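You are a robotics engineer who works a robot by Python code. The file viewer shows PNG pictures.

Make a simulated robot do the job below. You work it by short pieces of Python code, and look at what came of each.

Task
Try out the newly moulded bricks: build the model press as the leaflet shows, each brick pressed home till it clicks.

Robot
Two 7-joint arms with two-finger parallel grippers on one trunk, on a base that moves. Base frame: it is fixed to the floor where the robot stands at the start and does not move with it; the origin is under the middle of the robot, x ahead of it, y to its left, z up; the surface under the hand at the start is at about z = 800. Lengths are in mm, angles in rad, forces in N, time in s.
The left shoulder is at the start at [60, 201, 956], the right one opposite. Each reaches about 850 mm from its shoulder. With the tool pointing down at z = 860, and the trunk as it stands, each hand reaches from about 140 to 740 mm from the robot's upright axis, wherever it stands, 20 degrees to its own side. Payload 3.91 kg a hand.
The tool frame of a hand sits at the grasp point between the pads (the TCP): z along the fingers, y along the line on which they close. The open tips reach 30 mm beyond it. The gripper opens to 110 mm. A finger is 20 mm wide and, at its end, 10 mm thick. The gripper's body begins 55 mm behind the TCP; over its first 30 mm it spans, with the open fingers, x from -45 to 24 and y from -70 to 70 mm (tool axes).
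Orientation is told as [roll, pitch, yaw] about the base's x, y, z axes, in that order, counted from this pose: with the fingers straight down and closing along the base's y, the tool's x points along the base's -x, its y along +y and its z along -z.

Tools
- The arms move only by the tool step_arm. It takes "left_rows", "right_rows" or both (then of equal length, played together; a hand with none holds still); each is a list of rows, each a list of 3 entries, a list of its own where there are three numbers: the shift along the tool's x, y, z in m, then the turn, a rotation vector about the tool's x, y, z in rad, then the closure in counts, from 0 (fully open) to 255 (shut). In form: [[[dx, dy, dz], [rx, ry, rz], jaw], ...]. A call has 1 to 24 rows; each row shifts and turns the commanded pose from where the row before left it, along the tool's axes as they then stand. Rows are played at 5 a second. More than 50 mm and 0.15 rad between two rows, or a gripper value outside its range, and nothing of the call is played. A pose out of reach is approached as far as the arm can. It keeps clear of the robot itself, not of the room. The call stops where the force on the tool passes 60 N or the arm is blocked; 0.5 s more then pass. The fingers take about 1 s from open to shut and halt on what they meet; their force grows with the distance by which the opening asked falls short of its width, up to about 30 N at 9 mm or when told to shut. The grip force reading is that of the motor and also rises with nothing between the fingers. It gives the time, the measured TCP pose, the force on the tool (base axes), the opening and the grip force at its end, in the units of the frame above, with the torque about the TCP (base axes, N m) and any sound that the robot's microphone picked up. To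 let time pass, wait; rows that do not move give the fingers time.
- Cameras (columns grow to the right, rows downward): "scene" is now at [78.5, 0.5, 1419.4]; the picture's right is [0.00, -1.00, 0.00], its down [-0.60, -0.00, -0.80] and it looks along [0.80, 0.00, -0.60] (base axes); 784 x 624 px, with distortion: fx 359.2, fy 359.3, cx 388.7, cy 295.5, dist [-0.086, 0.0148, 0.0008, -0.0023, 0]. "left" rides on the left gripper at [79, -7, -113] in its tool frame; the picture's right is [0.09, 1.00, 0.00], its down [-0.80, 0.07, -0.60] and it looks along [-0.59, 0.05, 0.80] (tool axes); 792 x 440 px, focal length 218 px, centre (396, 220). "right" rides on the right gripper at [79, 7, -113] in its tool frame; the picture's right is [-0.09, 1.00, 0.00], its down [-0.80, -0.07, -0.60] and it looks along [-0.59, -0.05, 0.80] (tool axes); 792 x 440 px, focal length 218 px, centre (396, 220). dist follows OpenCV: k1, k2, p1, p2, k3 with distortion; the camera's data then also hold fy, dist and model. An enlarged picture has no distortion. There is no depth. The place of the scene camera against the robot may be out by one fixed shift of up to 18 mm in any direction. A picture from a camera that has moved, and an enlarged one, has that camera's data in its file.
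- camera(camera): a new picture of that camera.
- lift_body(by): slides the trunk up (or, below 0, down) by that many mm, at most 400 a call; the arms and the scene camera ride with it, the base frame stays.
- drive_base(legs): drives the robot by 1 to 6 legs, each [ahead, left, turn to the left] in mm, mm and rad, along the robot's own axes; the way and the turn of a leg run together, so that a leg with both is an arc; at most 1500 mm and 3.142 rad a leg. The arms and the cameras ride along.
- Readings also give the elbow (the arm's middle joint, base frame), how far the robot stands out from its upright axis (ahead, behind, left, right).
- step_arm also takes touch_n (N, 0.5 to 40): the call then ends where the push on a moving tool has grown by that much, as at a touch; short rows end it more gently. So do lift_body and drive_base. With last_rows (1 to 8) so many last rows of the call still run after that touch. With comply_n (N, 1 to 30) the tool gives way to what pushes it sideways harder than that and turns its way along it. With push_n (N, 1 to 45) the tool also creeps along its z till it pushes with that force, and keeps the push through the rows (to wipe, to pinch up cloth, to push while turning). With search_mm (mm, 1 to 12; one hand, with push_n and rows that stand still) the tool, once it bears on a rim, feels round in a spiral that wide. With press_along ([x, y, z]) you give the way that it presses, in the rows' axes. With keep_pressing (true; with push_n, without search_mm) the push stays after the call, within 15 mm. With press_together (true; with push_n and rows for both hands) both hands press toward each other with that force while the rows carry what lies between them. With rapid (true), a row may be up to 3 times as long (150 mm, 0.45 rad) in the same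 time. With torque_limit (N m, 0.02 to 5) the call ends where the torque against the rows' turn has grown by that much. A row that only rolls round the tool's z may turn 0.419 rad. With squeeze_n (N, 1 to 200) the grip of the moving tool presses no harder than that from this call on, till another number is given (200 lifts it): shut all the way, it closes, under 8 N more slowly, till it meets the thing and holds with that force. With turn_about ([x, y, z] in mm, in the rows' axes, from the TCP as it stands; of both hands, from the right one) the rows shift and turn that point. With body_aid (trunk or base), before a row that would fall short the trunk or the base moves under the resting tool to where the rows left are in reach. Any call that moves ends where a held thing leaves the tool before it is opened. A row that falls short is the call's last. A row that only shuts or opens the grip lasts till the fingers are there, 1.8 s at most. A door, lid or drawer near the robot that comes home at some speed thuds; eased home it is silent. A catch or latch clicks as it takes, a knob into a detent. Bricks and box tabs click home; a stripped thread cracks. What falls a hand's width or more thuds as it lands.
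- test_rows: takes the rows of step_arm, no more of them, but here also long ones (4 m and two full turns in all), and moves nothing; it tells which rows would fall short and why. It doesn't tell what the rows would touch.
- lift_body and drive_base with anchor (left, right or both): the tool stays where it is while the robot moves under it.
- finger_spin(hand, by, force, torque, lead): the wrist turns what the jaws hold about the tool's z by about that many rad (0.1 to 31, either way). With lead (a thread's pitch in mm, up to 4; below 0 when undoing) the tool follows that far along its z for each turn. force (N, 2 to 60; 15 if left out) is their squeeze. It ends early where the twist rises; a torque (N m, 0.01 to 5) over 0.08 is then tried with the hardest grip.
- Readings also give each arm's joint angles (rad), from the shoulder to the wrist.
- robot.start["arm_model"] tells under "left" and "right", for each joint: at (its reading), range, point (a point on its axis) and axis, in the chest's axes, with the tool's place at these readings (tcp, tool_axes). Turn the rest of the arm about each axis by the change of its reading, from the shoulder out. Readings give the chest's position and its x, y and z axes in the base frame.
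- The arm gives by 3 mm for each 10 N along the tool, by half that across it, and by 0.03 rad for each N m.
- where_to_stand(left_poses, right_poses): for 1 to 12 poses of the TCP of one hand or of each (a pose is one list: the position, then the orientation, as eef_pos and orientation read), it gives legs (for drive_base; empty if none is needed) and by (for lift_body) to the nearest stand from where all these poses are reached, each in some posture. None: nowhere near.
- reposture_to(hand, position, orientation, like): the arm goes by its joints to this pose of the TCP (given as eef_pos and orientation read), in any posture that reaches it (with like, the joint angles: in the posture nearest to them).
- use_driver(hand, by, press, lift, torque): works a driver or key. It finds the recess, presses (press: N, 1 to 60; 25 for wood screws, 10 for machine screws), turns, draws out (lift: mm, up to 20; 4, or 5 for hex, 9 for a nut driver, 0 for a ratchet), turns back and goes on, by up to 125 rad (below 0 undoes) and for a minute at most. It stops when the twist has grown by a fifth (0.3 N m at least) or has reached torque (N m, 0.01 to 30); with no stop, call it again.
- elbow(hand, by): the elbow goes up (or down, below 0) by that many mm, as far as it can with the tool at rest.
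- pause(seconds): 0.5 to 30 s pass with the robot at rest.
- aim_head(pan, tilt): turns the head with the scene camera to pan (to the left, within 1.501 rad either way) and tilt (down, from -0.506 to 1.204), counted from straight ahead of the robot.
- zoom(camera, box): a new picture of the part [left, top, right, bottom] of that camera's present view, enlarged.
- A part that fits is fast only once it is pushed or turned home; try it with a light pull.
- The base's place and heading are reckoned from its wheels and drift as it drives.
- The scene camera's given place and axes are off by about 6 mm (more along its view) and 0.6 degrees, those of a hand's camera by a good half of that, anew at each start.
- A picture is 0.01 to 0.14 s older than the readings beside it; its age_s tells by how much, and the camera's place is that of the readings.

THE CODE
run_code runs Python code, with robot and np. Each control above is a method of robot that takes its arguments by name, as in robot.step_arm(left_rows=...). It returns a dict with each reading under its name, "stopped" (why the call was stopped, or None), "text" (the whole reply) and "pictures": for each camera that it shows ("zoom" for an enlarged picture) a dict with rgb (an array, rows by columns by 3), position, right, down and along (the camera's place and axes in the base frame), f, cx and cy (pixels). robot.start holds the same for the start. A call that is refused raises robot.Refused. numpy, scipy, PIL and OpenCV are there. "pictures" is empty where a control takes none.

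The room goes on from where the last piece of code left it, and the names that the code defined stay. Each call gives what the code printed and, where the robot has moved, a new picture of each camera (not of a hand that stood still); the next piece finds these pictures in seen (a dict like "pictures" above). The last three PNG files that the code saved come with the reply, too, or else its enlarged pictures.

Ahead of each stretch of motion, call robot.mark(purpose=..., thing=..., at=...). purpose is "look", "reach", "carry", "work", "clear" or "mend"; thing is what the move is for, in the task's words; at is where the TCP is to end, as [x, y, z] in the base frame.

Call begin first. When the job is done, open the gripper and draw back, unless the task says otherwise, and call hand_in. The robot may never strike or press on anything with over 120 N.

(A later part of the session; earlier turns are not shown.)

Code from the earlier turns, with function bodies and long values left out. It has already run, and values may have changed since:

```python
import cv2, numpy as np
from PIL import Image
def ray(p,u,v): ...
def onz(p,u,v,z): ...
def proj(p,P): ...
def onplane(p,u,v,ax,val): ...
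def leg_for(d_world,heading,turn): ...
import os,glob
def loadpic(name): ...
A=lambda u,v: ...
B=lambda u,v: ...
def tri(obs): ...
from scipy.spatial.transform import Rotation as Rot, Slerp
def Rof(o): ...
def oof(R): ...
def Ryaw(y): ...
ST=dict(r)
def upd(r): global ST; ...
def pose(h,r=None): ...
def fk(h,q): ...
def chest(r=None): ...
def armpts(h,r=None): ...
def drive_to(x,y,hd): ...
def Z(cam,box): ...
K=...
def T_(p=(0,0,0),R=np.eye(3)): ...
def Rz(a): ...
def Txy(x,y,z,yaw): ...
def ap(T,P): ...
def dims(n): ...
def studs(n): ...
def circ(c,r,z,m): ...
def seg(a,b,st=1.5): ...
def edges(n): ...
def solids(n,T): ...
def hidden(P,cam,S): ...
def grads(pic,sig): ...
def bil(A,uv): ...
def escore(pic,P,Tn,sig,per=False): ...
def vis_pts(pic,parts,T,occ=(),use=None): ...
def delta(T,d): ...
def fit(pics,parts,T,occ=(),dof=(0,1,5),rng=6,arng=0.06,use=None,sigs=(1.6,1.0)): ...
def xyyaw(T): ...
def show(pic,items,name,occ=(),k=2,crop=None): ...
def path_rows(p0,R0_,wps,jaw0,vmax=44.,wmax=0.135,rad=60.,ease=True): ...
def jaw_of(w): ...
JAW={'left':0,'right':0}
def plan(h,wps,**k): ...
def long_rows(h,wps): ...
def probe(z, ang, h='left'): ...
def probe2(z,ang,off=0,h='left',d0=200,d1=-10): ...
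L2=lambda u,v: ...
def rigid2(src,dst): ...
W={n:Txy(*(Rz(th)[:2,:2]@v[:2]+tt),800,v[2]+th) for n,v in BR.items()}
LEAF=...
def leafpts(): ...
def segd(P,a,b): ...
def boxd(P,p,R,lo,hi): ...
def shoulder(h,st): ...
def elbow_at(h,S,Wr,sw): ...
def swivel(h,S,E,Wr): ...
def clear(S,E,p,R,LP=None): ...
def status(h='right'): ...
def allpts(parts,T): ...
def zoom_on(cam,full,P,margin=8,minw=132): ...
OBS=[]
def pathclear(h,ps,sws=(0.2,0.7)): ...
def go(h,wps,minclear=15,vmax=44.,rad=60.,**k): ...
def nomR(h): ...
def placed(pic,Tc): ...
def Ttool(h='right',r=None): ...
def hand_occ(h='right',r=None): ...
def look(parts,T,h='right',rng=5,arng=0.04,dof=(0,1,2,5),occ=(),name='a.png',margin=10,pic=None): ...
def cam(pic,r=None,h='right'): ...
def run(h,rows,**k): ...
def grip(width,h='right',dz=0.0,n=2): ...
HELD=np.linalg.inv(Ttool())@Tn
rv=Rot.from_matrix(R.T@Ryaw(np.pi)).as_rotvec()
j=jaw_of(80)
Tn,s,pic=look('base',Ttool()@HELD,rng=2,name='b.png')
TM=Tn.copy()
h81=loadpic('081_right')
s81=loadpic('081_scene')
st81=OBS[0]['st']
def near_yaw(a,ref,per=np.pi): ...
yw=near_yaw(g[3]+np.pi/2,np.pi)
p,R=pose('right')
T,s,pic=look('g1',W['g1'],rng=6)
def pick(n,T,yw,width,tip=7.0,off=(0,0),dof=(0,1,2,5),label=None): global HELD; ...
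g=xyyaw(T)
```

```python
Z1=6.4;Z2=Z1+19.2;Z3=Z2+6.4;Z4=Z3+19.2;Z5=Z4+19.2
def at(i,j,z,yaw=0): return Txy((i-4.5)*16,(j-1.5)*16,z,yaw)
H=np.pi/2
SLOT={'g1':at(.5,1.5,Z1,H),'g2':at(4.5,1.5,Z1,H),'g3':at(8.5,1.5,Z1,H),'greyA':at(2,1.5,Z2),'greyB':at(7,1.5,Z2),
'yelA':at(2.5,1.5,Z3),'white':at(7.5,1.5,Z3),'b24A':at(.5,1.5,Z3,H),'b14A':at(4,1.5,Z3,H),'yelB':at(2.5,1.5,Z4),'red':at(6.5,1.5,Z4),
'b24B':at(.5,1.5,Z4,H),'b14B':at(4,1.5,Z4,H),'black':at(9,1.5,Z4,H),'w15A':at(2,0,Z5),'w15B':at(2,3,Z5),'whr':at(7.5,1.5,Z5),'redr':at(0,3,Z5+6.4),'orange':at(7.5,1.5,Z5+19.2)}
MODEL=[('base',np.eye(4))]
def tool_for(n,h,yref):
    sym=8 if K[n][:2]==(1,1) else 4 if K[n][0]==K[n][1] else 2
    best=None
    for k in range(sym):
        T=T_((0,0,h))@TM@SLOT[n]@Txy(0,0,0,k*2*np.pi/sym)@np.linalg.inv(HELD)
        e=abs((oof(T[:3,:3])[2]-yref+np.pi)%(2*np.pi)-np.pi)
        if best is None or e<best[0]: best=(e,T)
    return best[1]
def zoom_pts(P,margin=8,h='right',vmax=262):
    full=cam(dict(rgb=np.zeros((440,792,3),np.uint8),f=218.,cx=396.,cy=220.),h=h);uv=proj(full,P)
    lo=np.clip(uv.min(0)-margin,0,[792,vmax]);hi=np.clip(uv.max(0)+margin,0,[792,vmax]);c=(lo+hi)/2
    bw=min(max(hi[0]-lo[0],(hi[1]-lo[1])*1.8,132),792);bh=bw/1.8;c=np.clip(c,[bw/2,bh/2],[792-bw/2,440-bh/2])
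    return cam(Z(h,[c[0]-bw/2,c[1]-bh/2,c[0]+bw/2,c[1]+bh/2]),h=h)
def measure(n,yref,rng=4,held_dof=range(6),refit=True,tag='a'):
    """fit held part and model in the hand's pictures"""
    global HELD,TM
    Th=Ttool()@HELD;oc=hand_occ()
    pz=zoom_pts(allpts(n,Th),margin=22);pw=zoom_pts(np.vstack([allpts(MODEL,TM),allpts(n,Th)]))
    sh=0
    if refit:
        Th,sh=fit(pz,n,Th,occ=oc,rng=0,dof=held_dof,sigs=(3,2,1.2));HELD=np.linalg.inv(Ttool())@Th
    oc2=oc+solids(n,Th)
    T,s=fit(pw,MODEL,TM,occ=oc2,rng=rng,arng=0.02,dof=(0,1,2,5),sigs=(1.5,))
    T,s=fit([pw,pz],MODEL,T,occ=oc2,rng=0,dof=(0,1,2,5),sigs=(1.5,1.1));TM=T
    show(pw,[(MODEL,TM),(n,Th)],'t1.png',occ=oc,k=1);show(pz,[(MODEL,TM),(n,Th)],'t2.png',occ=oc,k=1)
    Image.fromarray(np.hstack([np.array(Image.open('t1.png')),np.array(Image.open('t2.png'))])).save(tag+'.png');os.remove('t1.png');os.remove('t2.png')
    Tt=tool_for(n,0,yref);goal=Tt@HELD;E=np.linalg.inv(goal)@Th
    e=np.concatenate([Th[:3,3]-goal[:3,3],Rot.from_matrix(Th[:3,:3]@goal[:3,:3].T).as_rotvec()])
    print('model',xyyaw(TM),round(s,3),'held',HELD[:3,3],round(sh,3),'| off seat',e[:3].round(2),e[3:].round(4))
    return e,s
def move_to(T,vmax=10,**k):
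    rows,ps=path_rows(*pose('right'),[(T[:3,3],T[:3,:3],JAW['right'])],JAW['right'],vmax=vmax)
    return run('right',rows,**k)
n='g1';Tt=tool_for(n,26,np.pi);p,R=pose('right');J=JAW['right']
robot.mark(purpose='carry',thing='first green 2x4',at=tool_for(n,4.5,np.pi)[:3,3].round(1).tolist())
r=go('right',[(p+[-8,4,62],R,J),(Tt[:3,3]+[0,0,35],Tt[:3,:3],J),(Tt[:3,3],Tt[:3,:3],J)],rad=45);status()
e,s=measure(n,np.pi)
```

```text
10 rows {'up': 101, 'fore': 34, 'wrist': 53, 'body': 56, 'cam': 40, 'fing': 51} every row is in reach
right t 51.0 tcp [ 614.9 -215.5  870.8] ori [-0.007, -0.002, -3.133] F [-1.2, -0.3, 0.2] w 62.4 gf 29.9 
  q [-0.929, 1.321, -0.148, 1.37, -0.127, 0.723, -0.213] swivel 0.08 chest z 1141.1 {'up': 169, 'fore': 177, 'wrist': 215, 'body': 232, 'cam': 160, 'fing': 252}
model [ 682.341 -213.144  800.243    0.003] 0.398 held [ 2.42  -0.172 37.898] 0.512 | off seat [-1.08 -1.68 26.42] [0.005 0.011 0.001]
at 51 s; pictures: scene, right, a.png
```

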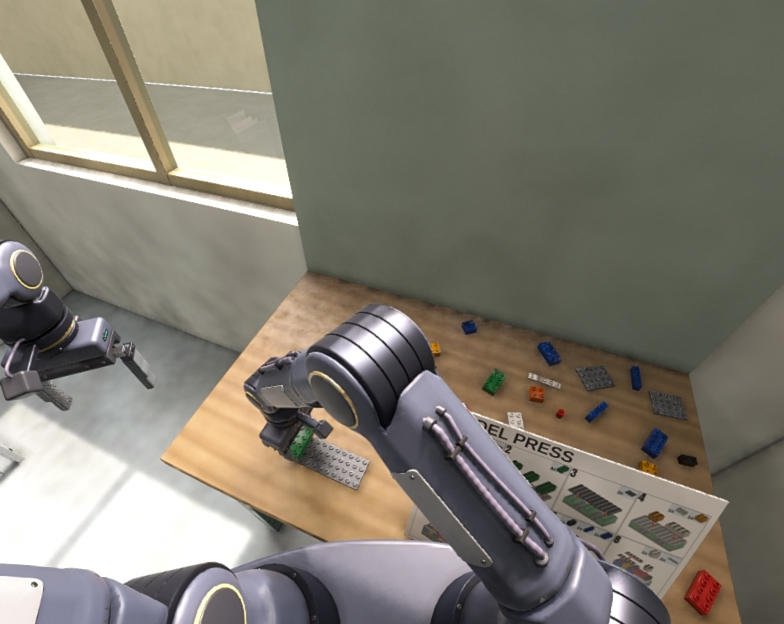

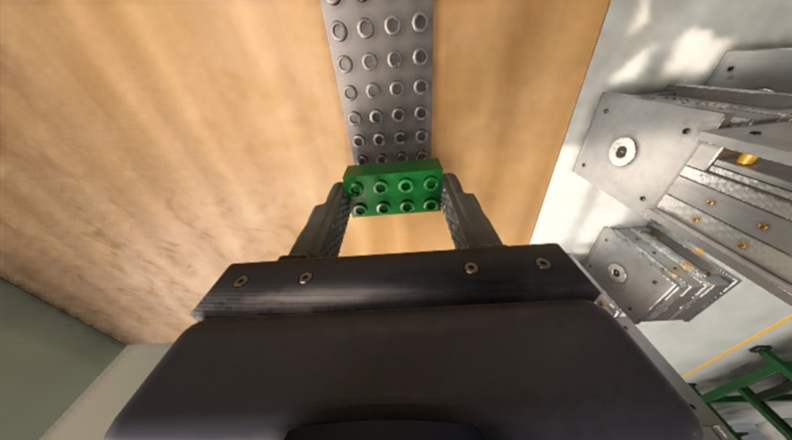

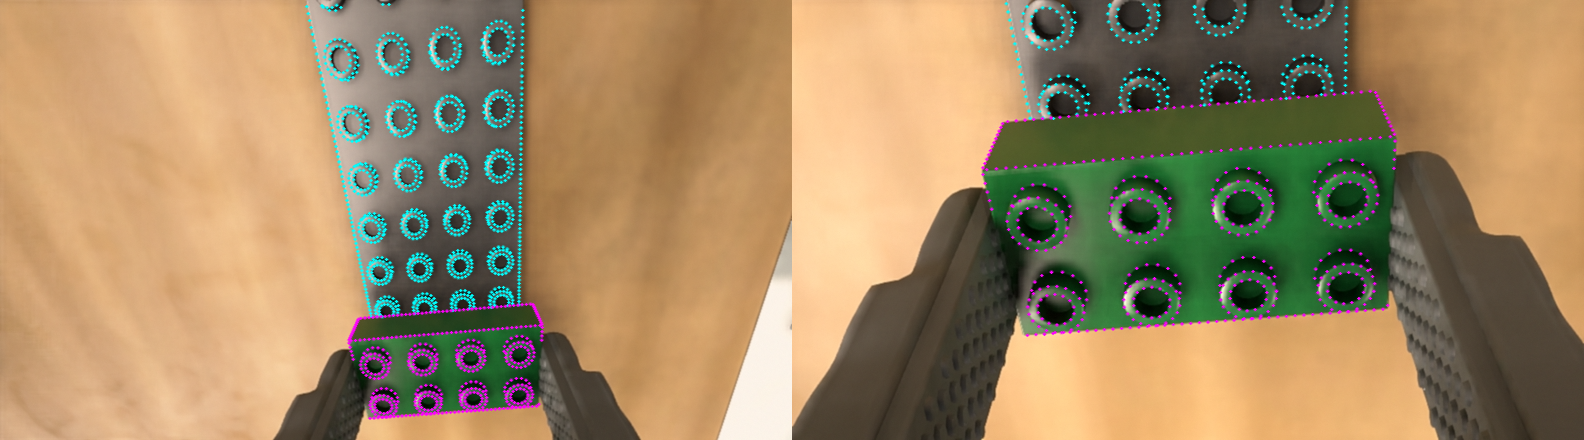

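```python
def level_held():
    global HELD
    # pads keep the part square to the tool; drop the noisy tilt
    R=HELD[:3,:3];a=np.arctan2(R[1,0],R[0,0]);HELD=HELD.copy();HELD[:3,:3]=Rz(a)@np.diag([1.,-1,-1])
level_held()
r=move_to(tool_for(n,6.5,np.pi),vmax=9);status()
e,s=measure(n,np.pi,rng=2,held_dof=(0,1,2,5))
```

```text
right t 52.4 tcp [ 617.3 -212.4  849.4] ori [-0.01, 0.01, -3.135] F [0.1, -0.1, -0.6] w 62.4 gf 29.8 
  q [-0.918, 1.368, -0.152, 1.358, -0.133, 0.698, -0.213] swivel 0.08 chest z 1141.1 {'up': 166, 'fore': 169, 'wrist': 213, 'body': 230, 'cam': 159, 'fing': 249}
model [ 681.698 -212.354  800.226    0.   ] 0.415 held [ 2.563 -0.027 37.852] 0.495 | off seat [2.56 0.45 5.11] [ 0.001 -0.007  0.005]
at 52 s; pictures: scene, right, a.png
```

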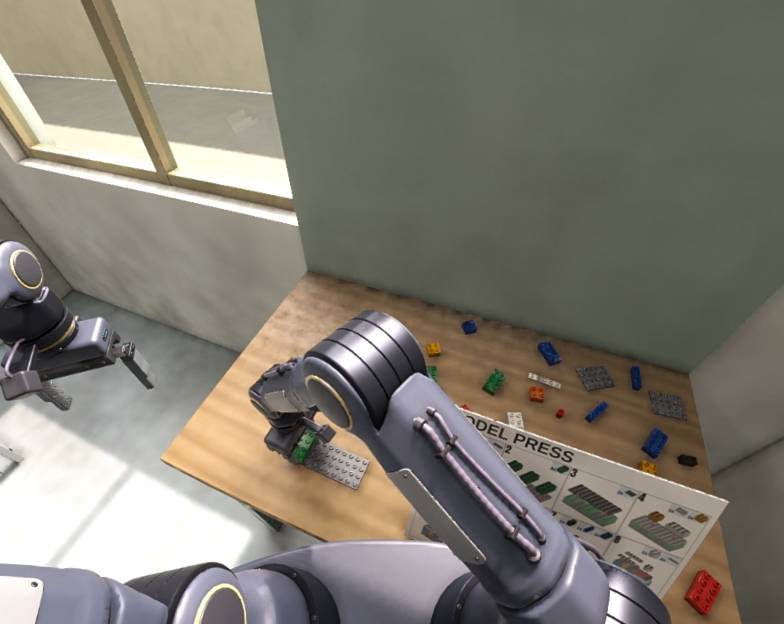

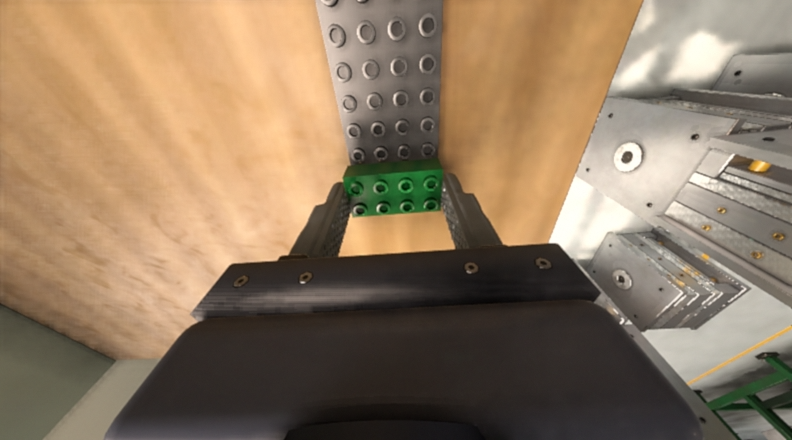

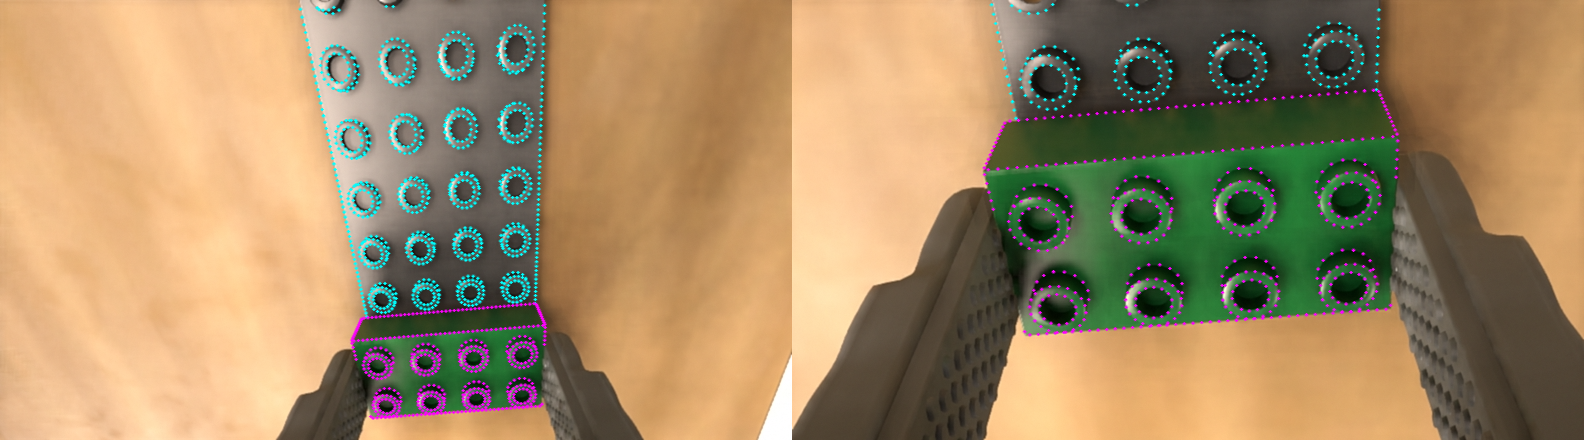

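```python
def level(T): v=xyyaw(T);return Txy(*v)
TM=level(TM)
e,s=measure(n,np.pi,rng=0,held_dof=(0,1,2,5))
q0=np.array(ST['right_joint angles'])
r=move_to(tool_for(n,6.0,np.pi),vmax=9);status()
e,s=measure(n,np.pi,rng=2,held_dof=(0,1,2,5))
```

```text
model [ 681.703 -212.403  800.162    0.001] 0.414 held [ 2.537 -0.015 37.916] 0.494 | off seat [2.51 0.46 4.95] [ 0.01  -0.01   0.005]
right t 53.1 tcp [ 614.4 -212.2  850.2] ori [-0.002, -0.003, 3.138] F [0.5, 0.5, -0.1] w 62.4 gf 30.2 
  q [-0.913, 1.365, -0.147, 1.358, -0.127, 0.686, -0.211] swivel 0.08 chest z 1141.1 {'up': 165, 'fore': 168, 'wrist': 215, 'body': 232, 'cam': 160, 'fing': 252}
model [ 681.017 -211.308  800.409   -0.001] 0.415 held [ 2.508 -0.019 37.939] 0.499 | off seat [-0.22 -0.89  5.44] [ 0.002  0.003 -0.003]
at 53 s; pictures: scene, a.png
```

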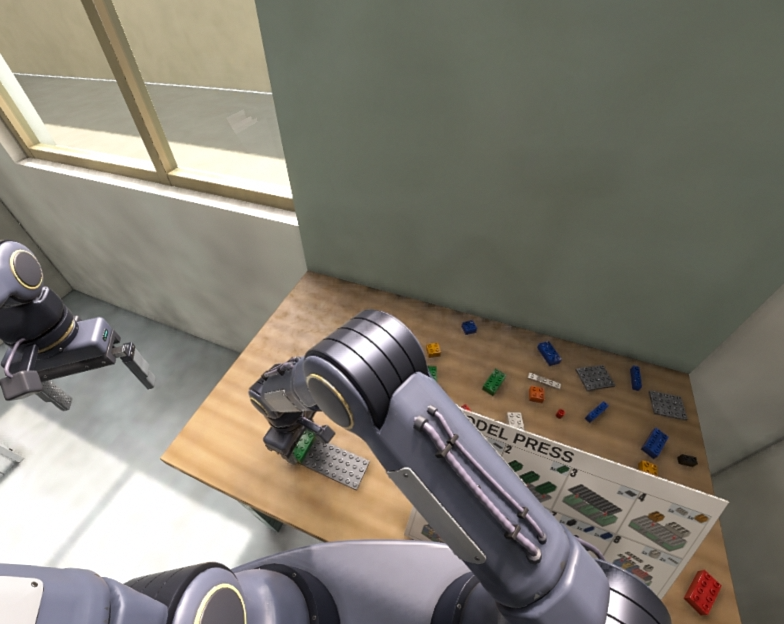

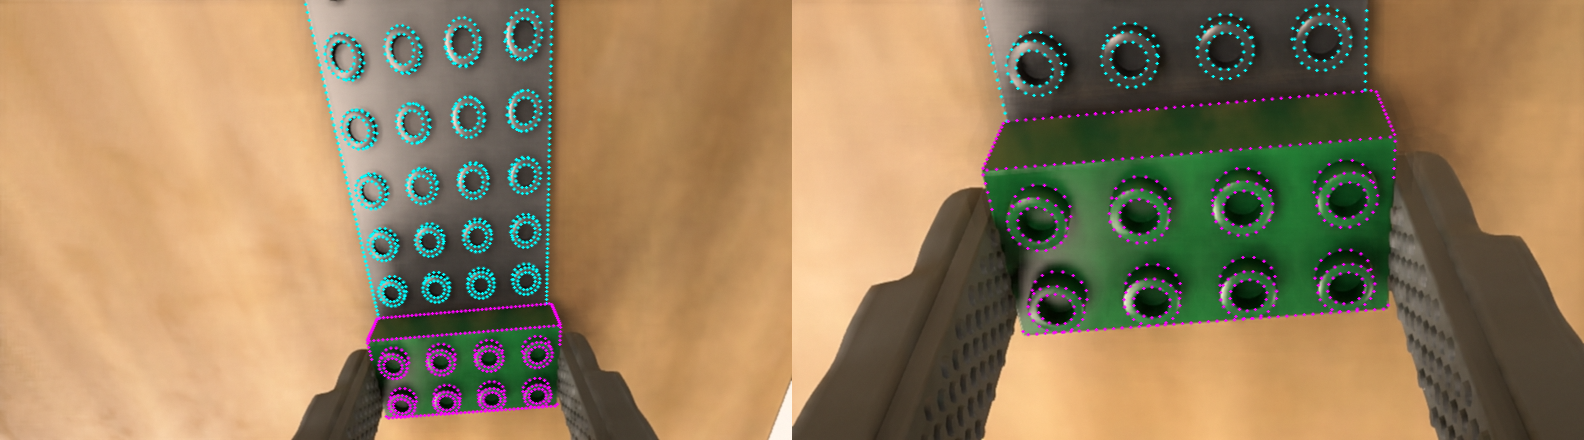

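```python
def nudge(d,rv=(0,0,0),**k):
    p,R=pose('right');return run('right',[[(R.T@np.array(d)/1000).tolist(),(R.T@np.array(rv,float)).tolist(),JAW['right']]],**k)
robot.mark(purpose='work',thing='first green 2x4',at=tool_for(n,0,np.pi)[:3,3].round(1).tolist())
r=nudge([-e[0],-e[1]*0.8,-0.3])
e,s=measure(n,np.pi,rng=0,refit=False)
r=run('right',[[[0,0,0],[0,0,0],JAW['right']]]*3,push_n=30,search_mm=2);print(r['text']);status()
e,s=measure(n,np.pi,rng=2,held_dof=(0,1,2,5))
```

```text
model [ 681.449 -213.536  799.424    0.   ] 0.412 held [ 2.508 -0.019 37.939] 0 | off seat [-0.85 -0.14  4.93] [ 0.     0.003 -0.005]
>> ['the right tool went since the first touch: [1.6, -2.0, -0.5]']
t: 70.5
left_eef_pos: [424.1, -347.4, 1150.1]
left_orientation: [-0.005, 0.006, 2.301]
left_contact_force: [-0.5, -0.5, -0.4]
left_mean force: [0.01, 0.06, 0.0]
left_wrist_torque: [0.01, -0.03, 0.0]
left_width: 110.0
left_grasp_force: 0.1
left_joint angles: [0.166, -0.044, -0.269, 1.817, -0.346, 1.237, 0.0]
left_elbow: [621.9, -569.0, 1460.1]
right_eef_pos: [617.2, -213.4, 847.4]
right_orientation: [-0.005, -0.006, 3.127]
right_contact_force: [0.9, 2.6, 8.5]
right_mean force: [0.22, 0.14, 7.77]
right_wrist_torque: [-0.01, 0.0, 0.09]
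right_width: 62.4
right_grasp_force: 29.7
right_joint angles: [-0.911, 1.37, -0.141, 1.365, -0.141, 0.672, -0.183]
right_elbow: [812.2, -256.3, 1292.9]
right joints allow a turn about the tool's z of: [3.84, -3.316]
the right tool went since the first touch: [1.6, -2.0, -0.5]
trunk travel left (down, up): [-585.0, 5.0]
robot x, y, heading: [929.8, -494.2, 1.961]
stands out: [435.0, 287.0, 484.0, 297.0]
chest position: [928.8, -490.0, 1141.2]
chest axes: [[-0.3756, 0.9268, -0.0011], [-0.9268, -0.3756, -0.0013], [-0.0016, 0.0005, 1.0]]
head pan, tilt: [0.0, 0.798]
right t 70.5 tcp [ 617.2 -213.4  847.4] ori [-0.005, -0.006, 3.127] F [0.9, 2.6, 8.5] w 62.4 gf 29.7 
  q [-0.911, 1.37, -0.141, 1.365, -0.141, 0.672, -0.183] swivel 0.09 chest z 1141.2 {'up': 165, 'fore': 166, 'wrist': 212, 'body': 229, 'cam': 157, 'fing': 250}
model [ 683.943 -214.244  800.777   -0.018] 0.423 held [ 2.599 -0.037 37.78 ] 0.493 | off seat [-0.38 -0.12  2.43] [0.005 0.006 0.001]
at 71 s; pictures: scene, right, a.png
```

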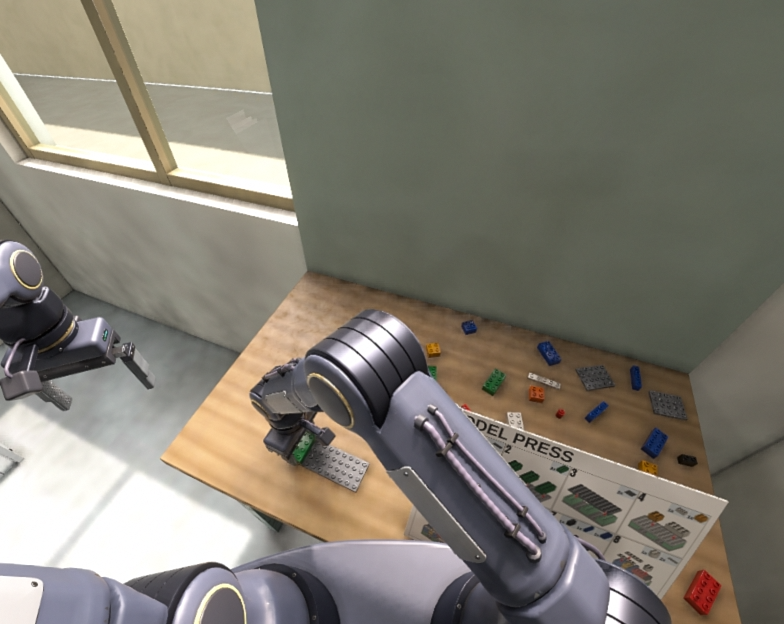

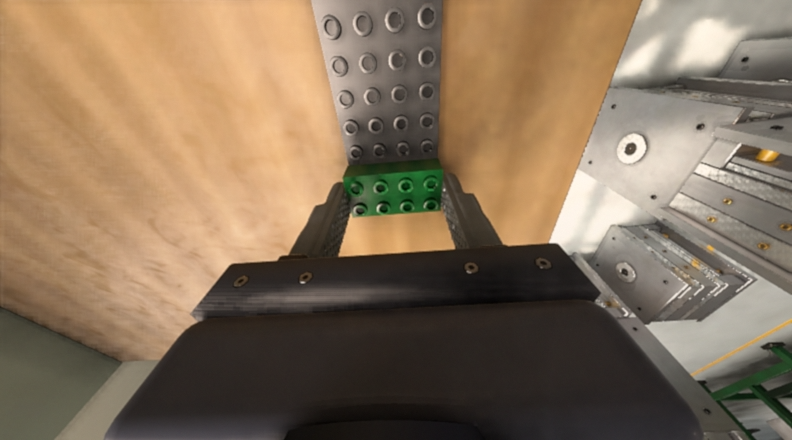

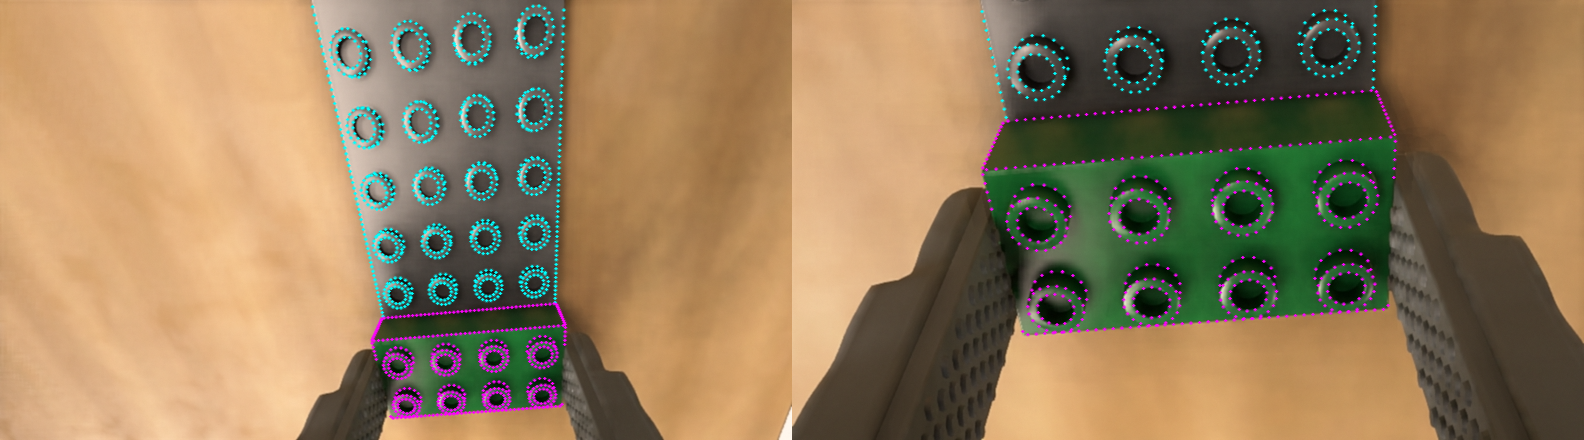

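```python
r=run('right',[[[0,0,0],[0,0,0],JAW['right']]]*5,push_n=30);print([l for l in r['text'].split('\n') if not l.startswith('left')]);status()
e,s=measure(n,np.pi,rng=2,held_dof=(0,1,2,5))
```

```text
>> ['heard: click']
['t: 71.7', 'right_eef_pos: [616.2, -214.1, 844.5]', 'right_orientation: [0.0, -0.006, 3.133]', 'right_contact_force: [6.5, 3.6, 31.0]', 'right_mean force: [3.63, 2.14, 23.2]', 'right_wrist_torque: [-0.09, -0.18, -0.17]', 'right_width: 62.4', 'right_grasp_force: 29.9', 'right_joint angles: [-0.902, 1.381, -0.136, 1.351, -0.145, 0.679, -0.194]', 'right_elbow: [810.2, -252.8, 1293.0]', "right joints allow a turn about the tool's z of: [3.84, -3.316]", 'trunk travel left (down, up): [-585.0, 5.0]', 'robot x, y, heading: [929.8, -494.2, 1.961]', 'stands out: [436.0, 287.0, 484.0, 298.0]', 'chest position: [930.1, -491.8, 1141.0]', 'chest axes: [[-0.3756, 0.9268, -0.0002], [-0.9268, -0.3756, -0.0005], [-0.0005, 0.0, 1.0]]', 'head pan, tilt: [0.0, 0.798]', 'heard: click']
right t 71.7 tcp [ 616.2 -214.1  844.5] ori [0.0, -0.006, 3.133] F [6.5, 3.6, 31.0] w 62.4 gf 29.9 
  q [-0.902, 1.381, -0.136, 1.351, -0.145, 0.679, -0.194] swivel 0.09 chest z 1141.0 {'up': 165, 'fore': 165, 'wrist': 212, 'body': 230, 'cam': 158, 'fing': 251}
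model [ 683.019 -214.912  800.53    -0.014] 0.432 held [ 2.534 -0.054 37.797] 0.51 | off seat [-0.52 -0.05 -0.24] [0.    0.006 0.002]
at 72 s; pictures: scene, a.png
```

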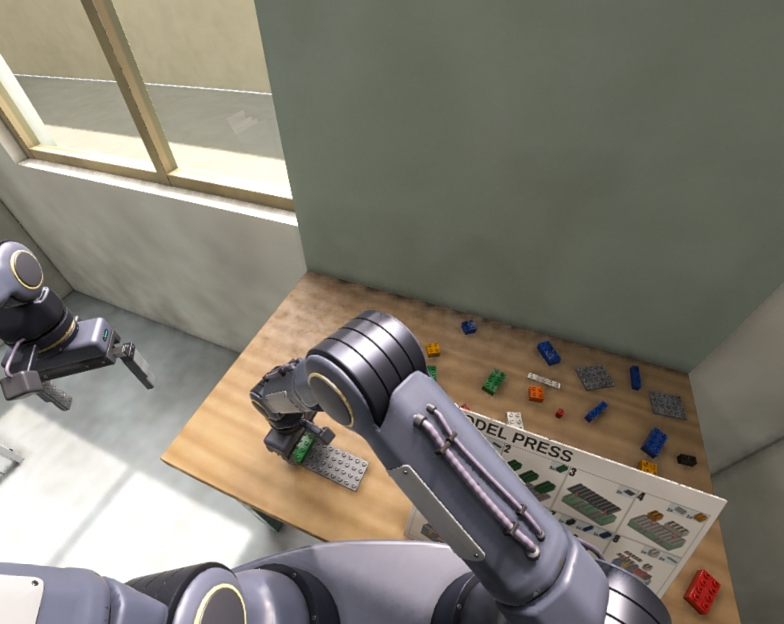

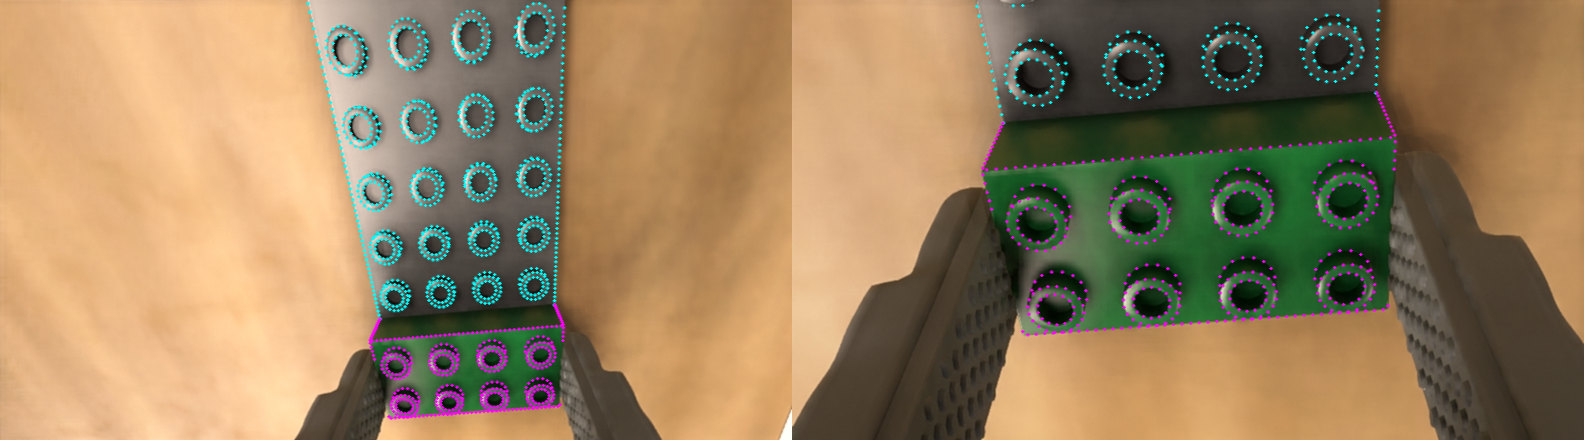

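```python
def release(n,wopen,label=None,wait=2):
    """take the push off, open; returns nothing, hand stays round the part"""
    F=ST['right_contact_force'][2];j=jaw_of(wopen)
    p,R=pose('right');robot.mark(purpose='clear',thing=label or n,at=(p+[0,0,60]).round(1).tolist())
    rows=[[[0,0,-max(F-2,0)*0.28/1000],[0,0,0],JAW['right']]]+[[[0,0,0],[0,0,0],j]]*wait
    r=run('right',rows);print('released: w',ST['right_width'],'F',ST['right_contact_force'],'z',ST['right_eef_pos'][2])
    if n not in [m[0] for m in MODEL]: MODEL.append((n,SLOT[n]))
release('g1',80,'first green 2x4')
assert ST['right_width']>72
g=xyyaw(W['g2']);yw=near_yaw(g[3]+np.pi/2,np.pi);p,R=pose('right')
robot.mark(purpose='reach',thing='second green 2x4',at=[g[0],g[1],837])
r=go('right',[(p+[0,0,55],R,JAW['right']),((745,0,905),Ryaw(yw),jaw_of(84)),((g[0],g[1],872),Ryaw(yw),jaw_of(84))],rad=50);status()
T,s,pic=look('g2',W['g2'],rng=6);print(xyyaw(T),s,ap(np.linalg.inv(Ttool()),T[:3,3]))
```

```text
released: w 79.6 F [0.3, -0.1, -0.8] z 841.0
11 rows {'up': 88, 'fore': 93, 'wrist': 134, 'body': 123, 'cam': 94, 'fing': 105} every row is in reach
right t 75.6 tcp [816.4  53.1 871.3] ori [0.0, 0.0, -2.817] F [-0.5, -0.5, -1.2] w 83.4 gf 0.0 
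  q [-0.211, 1.103, -0.098, 1.386, -0.386, 0.749, -1.047] swivel 0.26 chest z 1140.6 {'up': 118, 'fore': 112, 'wrist': 149, 'body': 153, 'cam': 190, 'fing': 101}
[814.971  56.634 799.143  -1.242] 0.48055958622371475 [-0.227 -3.805 72.157]
at 76 s; pictures: scene, right, a.png
```

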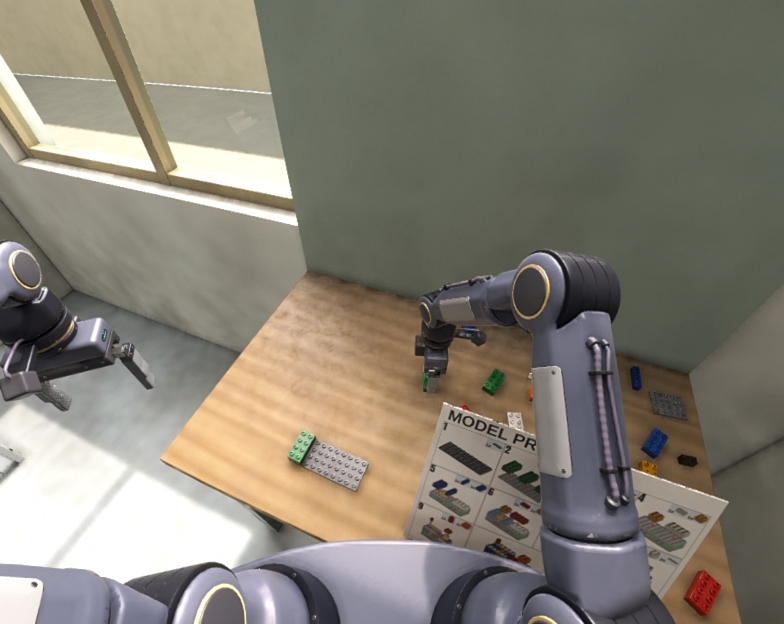

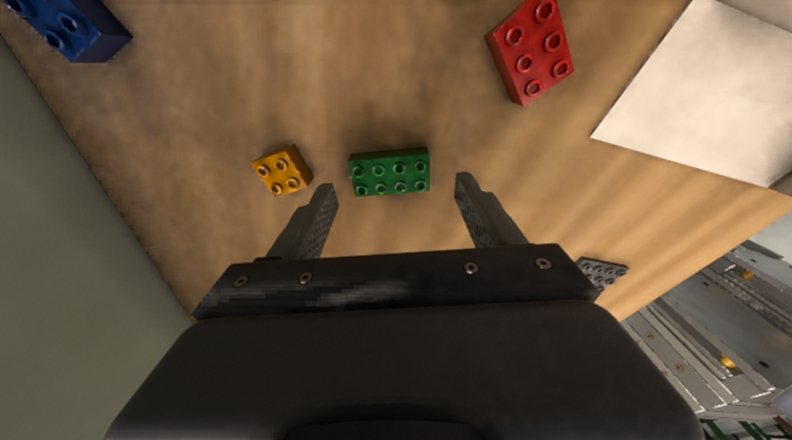

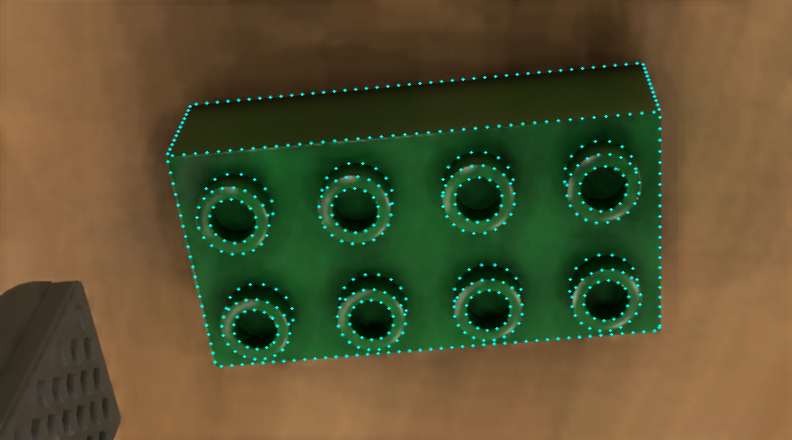

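```python
def release(n,wopen,label=None,wait=2):
    F=ST['right_contact_force'][2];j=jaw_of(wopen)
    p,R=pose('right');robot.mark(purpose='clear',thing=label or n,at=(p+[0,0,60]).round(1).tolist())
    rows=[[[0,0,-max(F-1,0)*0.37/1000],[0,0,0],JAW['right']]]+[[[0,0,0],[0,0,0],j]]*wait
    r=run('right',rows);print('released: w',ST['right_width'],'F',ST['right_contact_force'],'dz',round(ST['right_eef_pos'][2]-p[2],1))
    if n not in [m[0] for m in MODEL]: MODEL.append((n,SLOT[n]))
def finger_room(n,T,yw,wopen,off=(0,0)):
    Rg=Ryaw(yw);c=T[:3,3]+Rg@np.array([off[0],off[1],0]);out={}
    for m,Tm in W.items():
        if m==n or m in [k[0] for k in MODEL]: continue
        P=ap(Tm,edges(m)[0]);P[:,2]=c[2]
        d=min(boxd(P,c,Rg,(-10,wopen/2,-1),(10,wopen/2+15,1)).min(),boxd(P,c,Rg,(-10,-wopen/2-15,-1),(10,-wopen/2,1)).min())
        if d<20: out[m]=round(d,1)
    return out
def carry(n,via,yref,hover,label,lift=60,rad=55):
    level_held();Tt=tool_for(n,hover,yref);p,R=pose('right');J=JAW['right']
    robot.mark(purpose='carry',thing=label,at=tool_for(n,3,yref)[:3,3].round(1).tolist())
    wps=[(p+[0,0,lift],R,J)];P=[p+[0,0,lift]]+[np.array(v,float) for v in via]+[Tt[:3,3]+[0,0,32]]
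    S=np.concatenate([[0],np.cumsum(np.linalg.norm(np.diff(P,axis=0),axis=1))]);sl=Slerp([0,S[-1]],Rot.from_matrix([R,Tt[:3,:3]]))
    wps+=[(q,sl(s).as_matrix(),J) for q,s in zip(P[1:],S[1:])]+[(Tt[:3,3],Tt[:3,:3],J)]
    r=go('right',wps,rad=rad);status()
    assert not r['stopped']
    return measure(n,yref,held_dof=(0,1,2,5))
g=xyyaw(T);yw=near_yaw(g[3]+np.pi/2,np.pi);print(finger_room('g2',T,yw,84))
pick('g2',T,yw,64,label='second green 2x4')
e,s=carry('g2',[],np.pi,16,'second green 2x4')
```

```text
{'yelA': np.float64(13.6)}
4 rows {'up': 74, 'fore': 99, 'wrist': 149, 'body': 129, 'cam': 192, 'fing': 98} every row is in reach
before grip [-1.058  1.956 37.058] 0.462 F [0.9, 0.1, -0.9]
held [-1.29   0.002 37.221] 0.453 w 62.6 gf 30.3
11 rows {'up': 82, 'fore': 67, 'wrist': 92, 'body': 88, 'cam': 48, 'fing': 98} every row is in reach
right t 80.6 tcp [ 682.2 -215.2  862.1] ori [-0.003, 0.003, 3.133] F [-0.4, -0.5, 0.4] w 62.6 gf 29.8 
  q [-0.899, 1.222, -0.161, 1.649, -0.169, 0.541, -0.195] swivel 0.08 chest z 1142.0 {'up': 169, 'fore': 140, 'wrist': 149, 'body': 165, 'cam': 93, 'fing': 185}
model [ 681.479 -214.808  800.051   -0.005] 0.396 held [-1.303 -0.097 37.271] 0.477 | off seat [-0.47 -0.17 18.37] [ 0.003 -0.003 -0.007]
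at 81 s; pictures: scene, right, b.png, a.png
```

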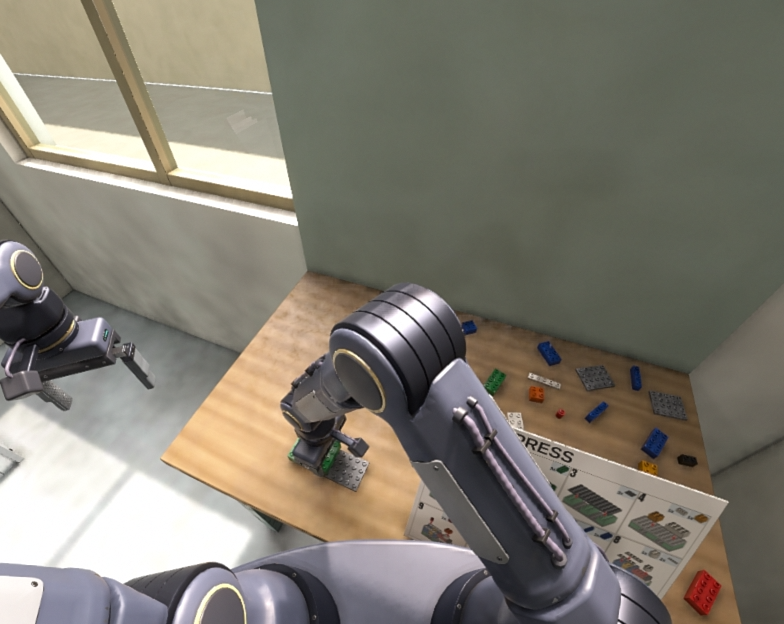

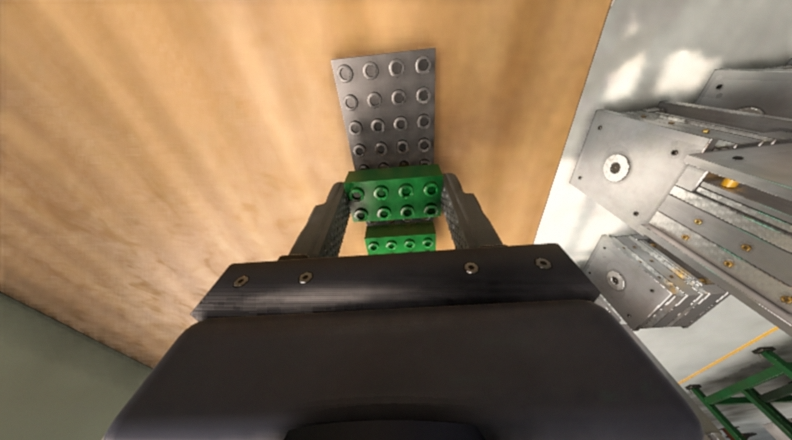

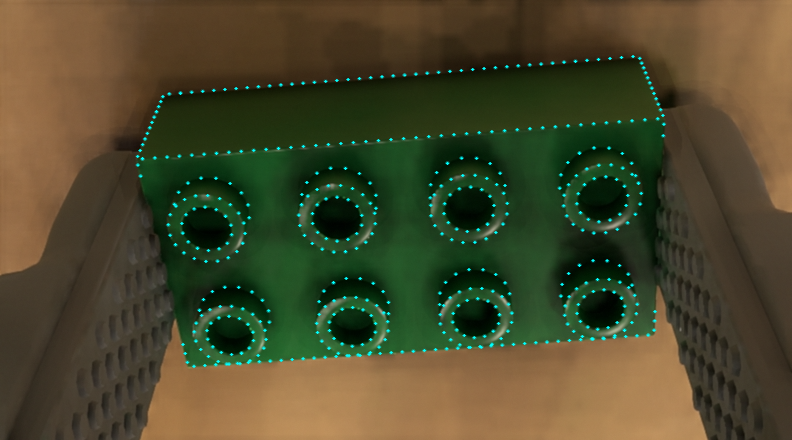

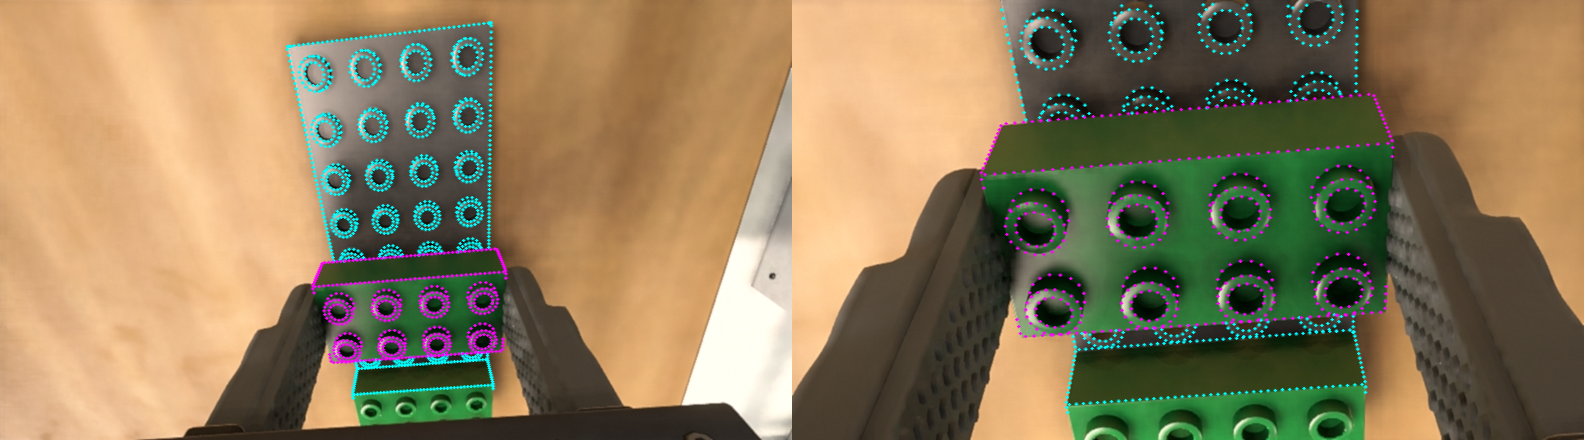

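```python
BIAS=-0.35
def debias(e): 
    e=e.copy();e[:3]-=BIAS*Ttool()[:3,0];return e
def align(n,yref,e,label,h=6.0,tol=0.65,tries=3,vmax=8):
    robot.mark(purpose='work',thing=label,at=tool_for(n,0,yref)[:3,3].round(1).tolist())
    for k in range(tries+1):
        e=debias(e);hx=dims(n)[0];ang=0 if K[n][:2]==(1,1) else e[5]
        if e[2]<h+1.6 and np.hypot(e[0],e[1])<tol and abs(ang)*hx<0.45 and np.abs(e[3:5]).max()<0.012: return e
        if k==tries: break
        rv=np.array([e[3] if abs(e[3])>0.005 else 0,e[4] if abs(e[4])>0.005 else 0,ang if abs(ang)>0.004 else 0])*-0.8
        T=Ttool();c=(T@HELD)[:3,3];dR=Rot.from_rotvec(rv).as_matrix();gain=1.0 if e[2]>h+3 else 0.85
        T2=T_(c+dR@(T[:3,3]-c)+[-e[0]*gain,-e[1]*gain,min(h-e[2],0.5 if e[2]>5 else 2)],dR@T[:3,:3])
        if np.linalg.norm(T2[:3,3]-T[:3,3])<3: nudge(T2[:3,3]-T[:3,3],rv)
        else: move_to(T2,vmax=vmax)
        e,s=measure(n,yref,rng=2,refit=False);assert s>0.3 and ST['right_contact_force'][2]<6,'look'
    raise Exception('not aligned')
def press(n,yref,F=30,rows=6):
    r=run('right',[[[0,0,0],[0,0,0],JAW['right']]]*rows,push_n=F)
    print('F',ST['right_contact_force'],'M',ST['right_wrist_torque'],'t',ST['t'])
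    e,s=measure(n,yref,rng=2,held_dof=(0,1,2,5))
    return 'click' in r['text'],e
n='g2';e=align(n,np.pi,e,'second green 2x4')
ok,e=press(n,np.pi);print(ok)
```

```text
model [ 682.427 -215.241  800.255   -0.007] 0.423 held [-1.303 -0.097 37.271] 0 | off seat [ 0.02 -0.11  4.67] [ 0.004 -0.004  0.003]
>> ['heard: click']
F [5.6, -0.6, 30.7] M [-0.06, -0.22, 0.04] t 83.0
model [ 681.252 -214.846  800.693   -0.005] 0.42 held [-1.29  -0.067 37.25 ] 0.473 | off seat [-0.29 -0.04 -0.35] [ 0.004 -0.004 -0.   ]
True
at 83 s; pictures: scene, right, a.png
```

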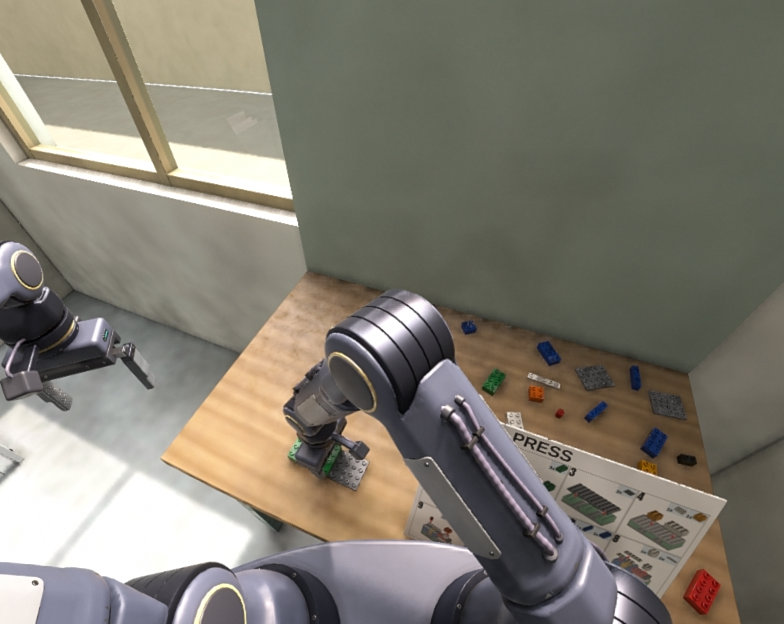

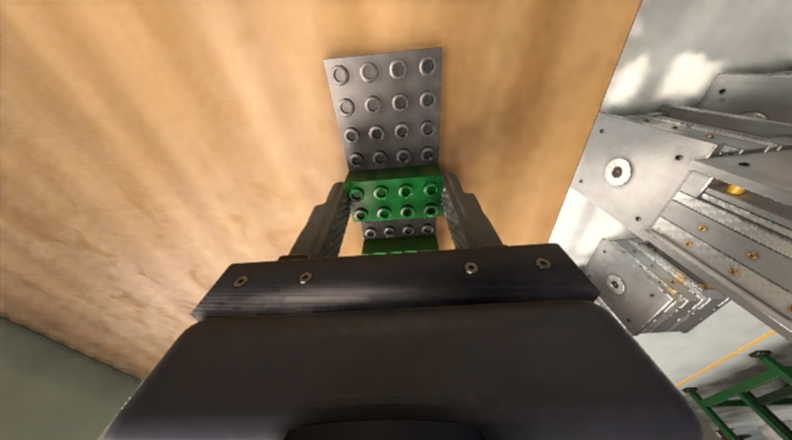

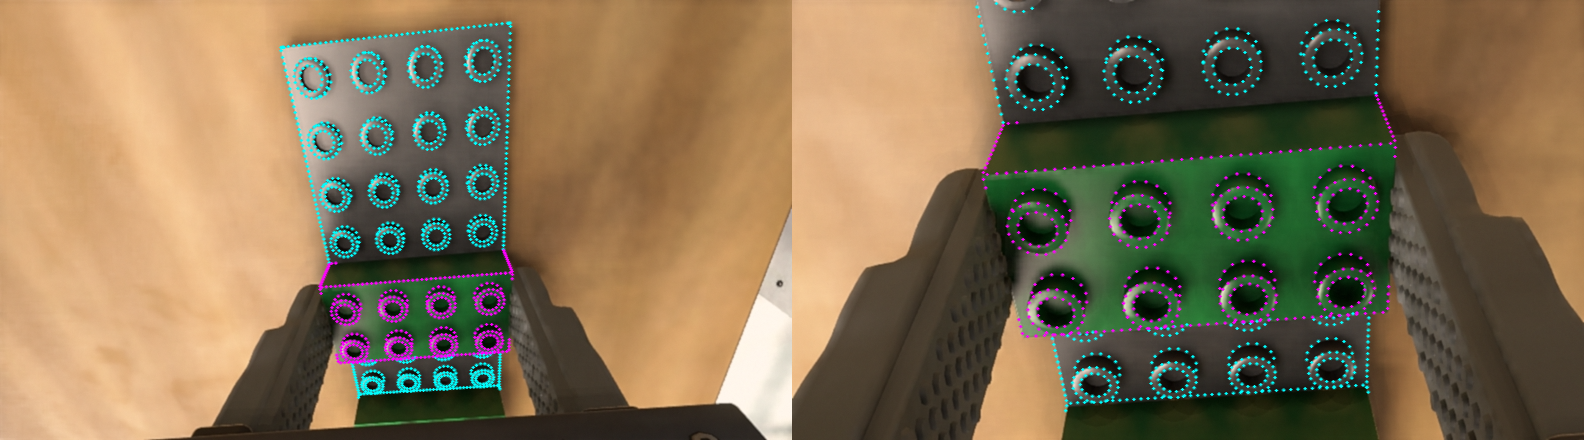

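```python
def reach(n,yw,via,wopen,label,hover=72,lift=55,rad=55,off=(0,0),rng=6,R_=None,arng=0.04):
    g=W[n][:3,3]+Ryaw(yw)@np.array([off[0],off[1],0]);p,R=pose('right');J=JAW['right'];Rg=Ryaw(yw) if R_ is None else R_
    robot.mark(purpose='reach',thing=label,at=[round(g[0],1),round(g[1],1),837])
    P=[p+[0,0,lift]]+[np.array(v,float) for v in via]+[np.array([g[0],g[1],800+hover+28])]
    S=np.concatenate([[0],np.cumsum(np.linalg.norm(np.diff(P,axis=0),axis=1))]);sl=Slerp([0,S[-1]],Rot.from_matrix([R,Rg]))
    wps=[(P[0],R,J)]+[(q,sl(s).as_matrix(),jaw_of(wopen)) for q,s in zip(P[1:],S[1:])]+[((g[0],g[1],800+hover),Rg,jaw_of(wopen))]
    r=go('right',wps,rad=rad);status();assert not r['stopped']
    T,s,pic=look(n,level(W[n]),rng=rng,arng=arng);print(n,xyyaw(T),round(s,3),ap(np.linalg.inv(Ttool()),T[:3,3]));return T,s
release('g2',80,'second green 2x4')
n='g3';yw=near_yaw(xyyaw(W[n])[3]+H,np.pi)
T,s=reach(n,yw,[(750,-10,910)],84,'third green 2x4')
yw=near_yaw(xyyaw(T)[3]+H,np.pi);print(finger_room(n,T,yw,84));assert s>0.42
pick(n,T,yw,64,label='third green 2x4')
e,s=carry(n,[(755,-10,905)],np.pi,16,'third green 2x4')
```

```text
released: w 79.6 F [0.2, 0.7, -0.2] dz 0.5
14 rows {'up': 93, 'fore': 85, 'wrist': 112, 'body': 111, 'cam': 57, 'fing': 108} every row is in reach
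right t 87.7 tcp [966.6 109.3 869.3] ori [0.004, -0.006, 2.85] F [0.6, 0.0, -0.7] w 83.7 gf 0.1 
  q [0.016, 0.984, -0.236, 1.445, -0.229, 0.684, -0.864] swivel 0.15 chest z 1142.6 {'up': 119, 'fore': 147, 'wrist': 195, 'body': 177, 'cam': 197, 'fing': 143}
g3 [964.863 110.132 799.591  -1.859] 0.452 [-1.485 -0.576 69.717]
{}
4 rows {'up': 78, 'fore': 128, 'wrist': 195, 'body': 157, 'cam': 196, 'fing': 139} every row is in reach
before grip [ 2.284 -0.625 35.764] 0.44 F [0.0, 0.1, 0.1]
held [ 2.357  0.034 35.562] 0.411 w 62.4 gf 29.6
14 rows {'up': 86, 'fore': 61, 'wrist': 82, 'body': 101, 'cam': 28, 'fing': 103} every row is in reach
right t 93.2 tcp [ 742.4 -215.3  857.9] ori [-0.002, 0.002, 3.135] F [0.5, -0.4, 0.5] w 62.4 gf 30.0 
  q [-0.873, 1.148, -0.192, 1.869, -0.197, 0.382, -0.215] swivel 0.07 chest z 1141.4 {'up': 170, 'fore': 97, 'wrist': 88, 'body': 105, 'cam': 33, 'fing': 125}
model [ 681.568 -212.65   799.305   -0.002] 0.423 held [ 2.366 -0.048 35.647] 0.479 | off seat [-0.73 -2.4  16.55] [ 0.002 -0.002 -0.005]
at 93 s; pictures: scene, right, b.png, a.png
```

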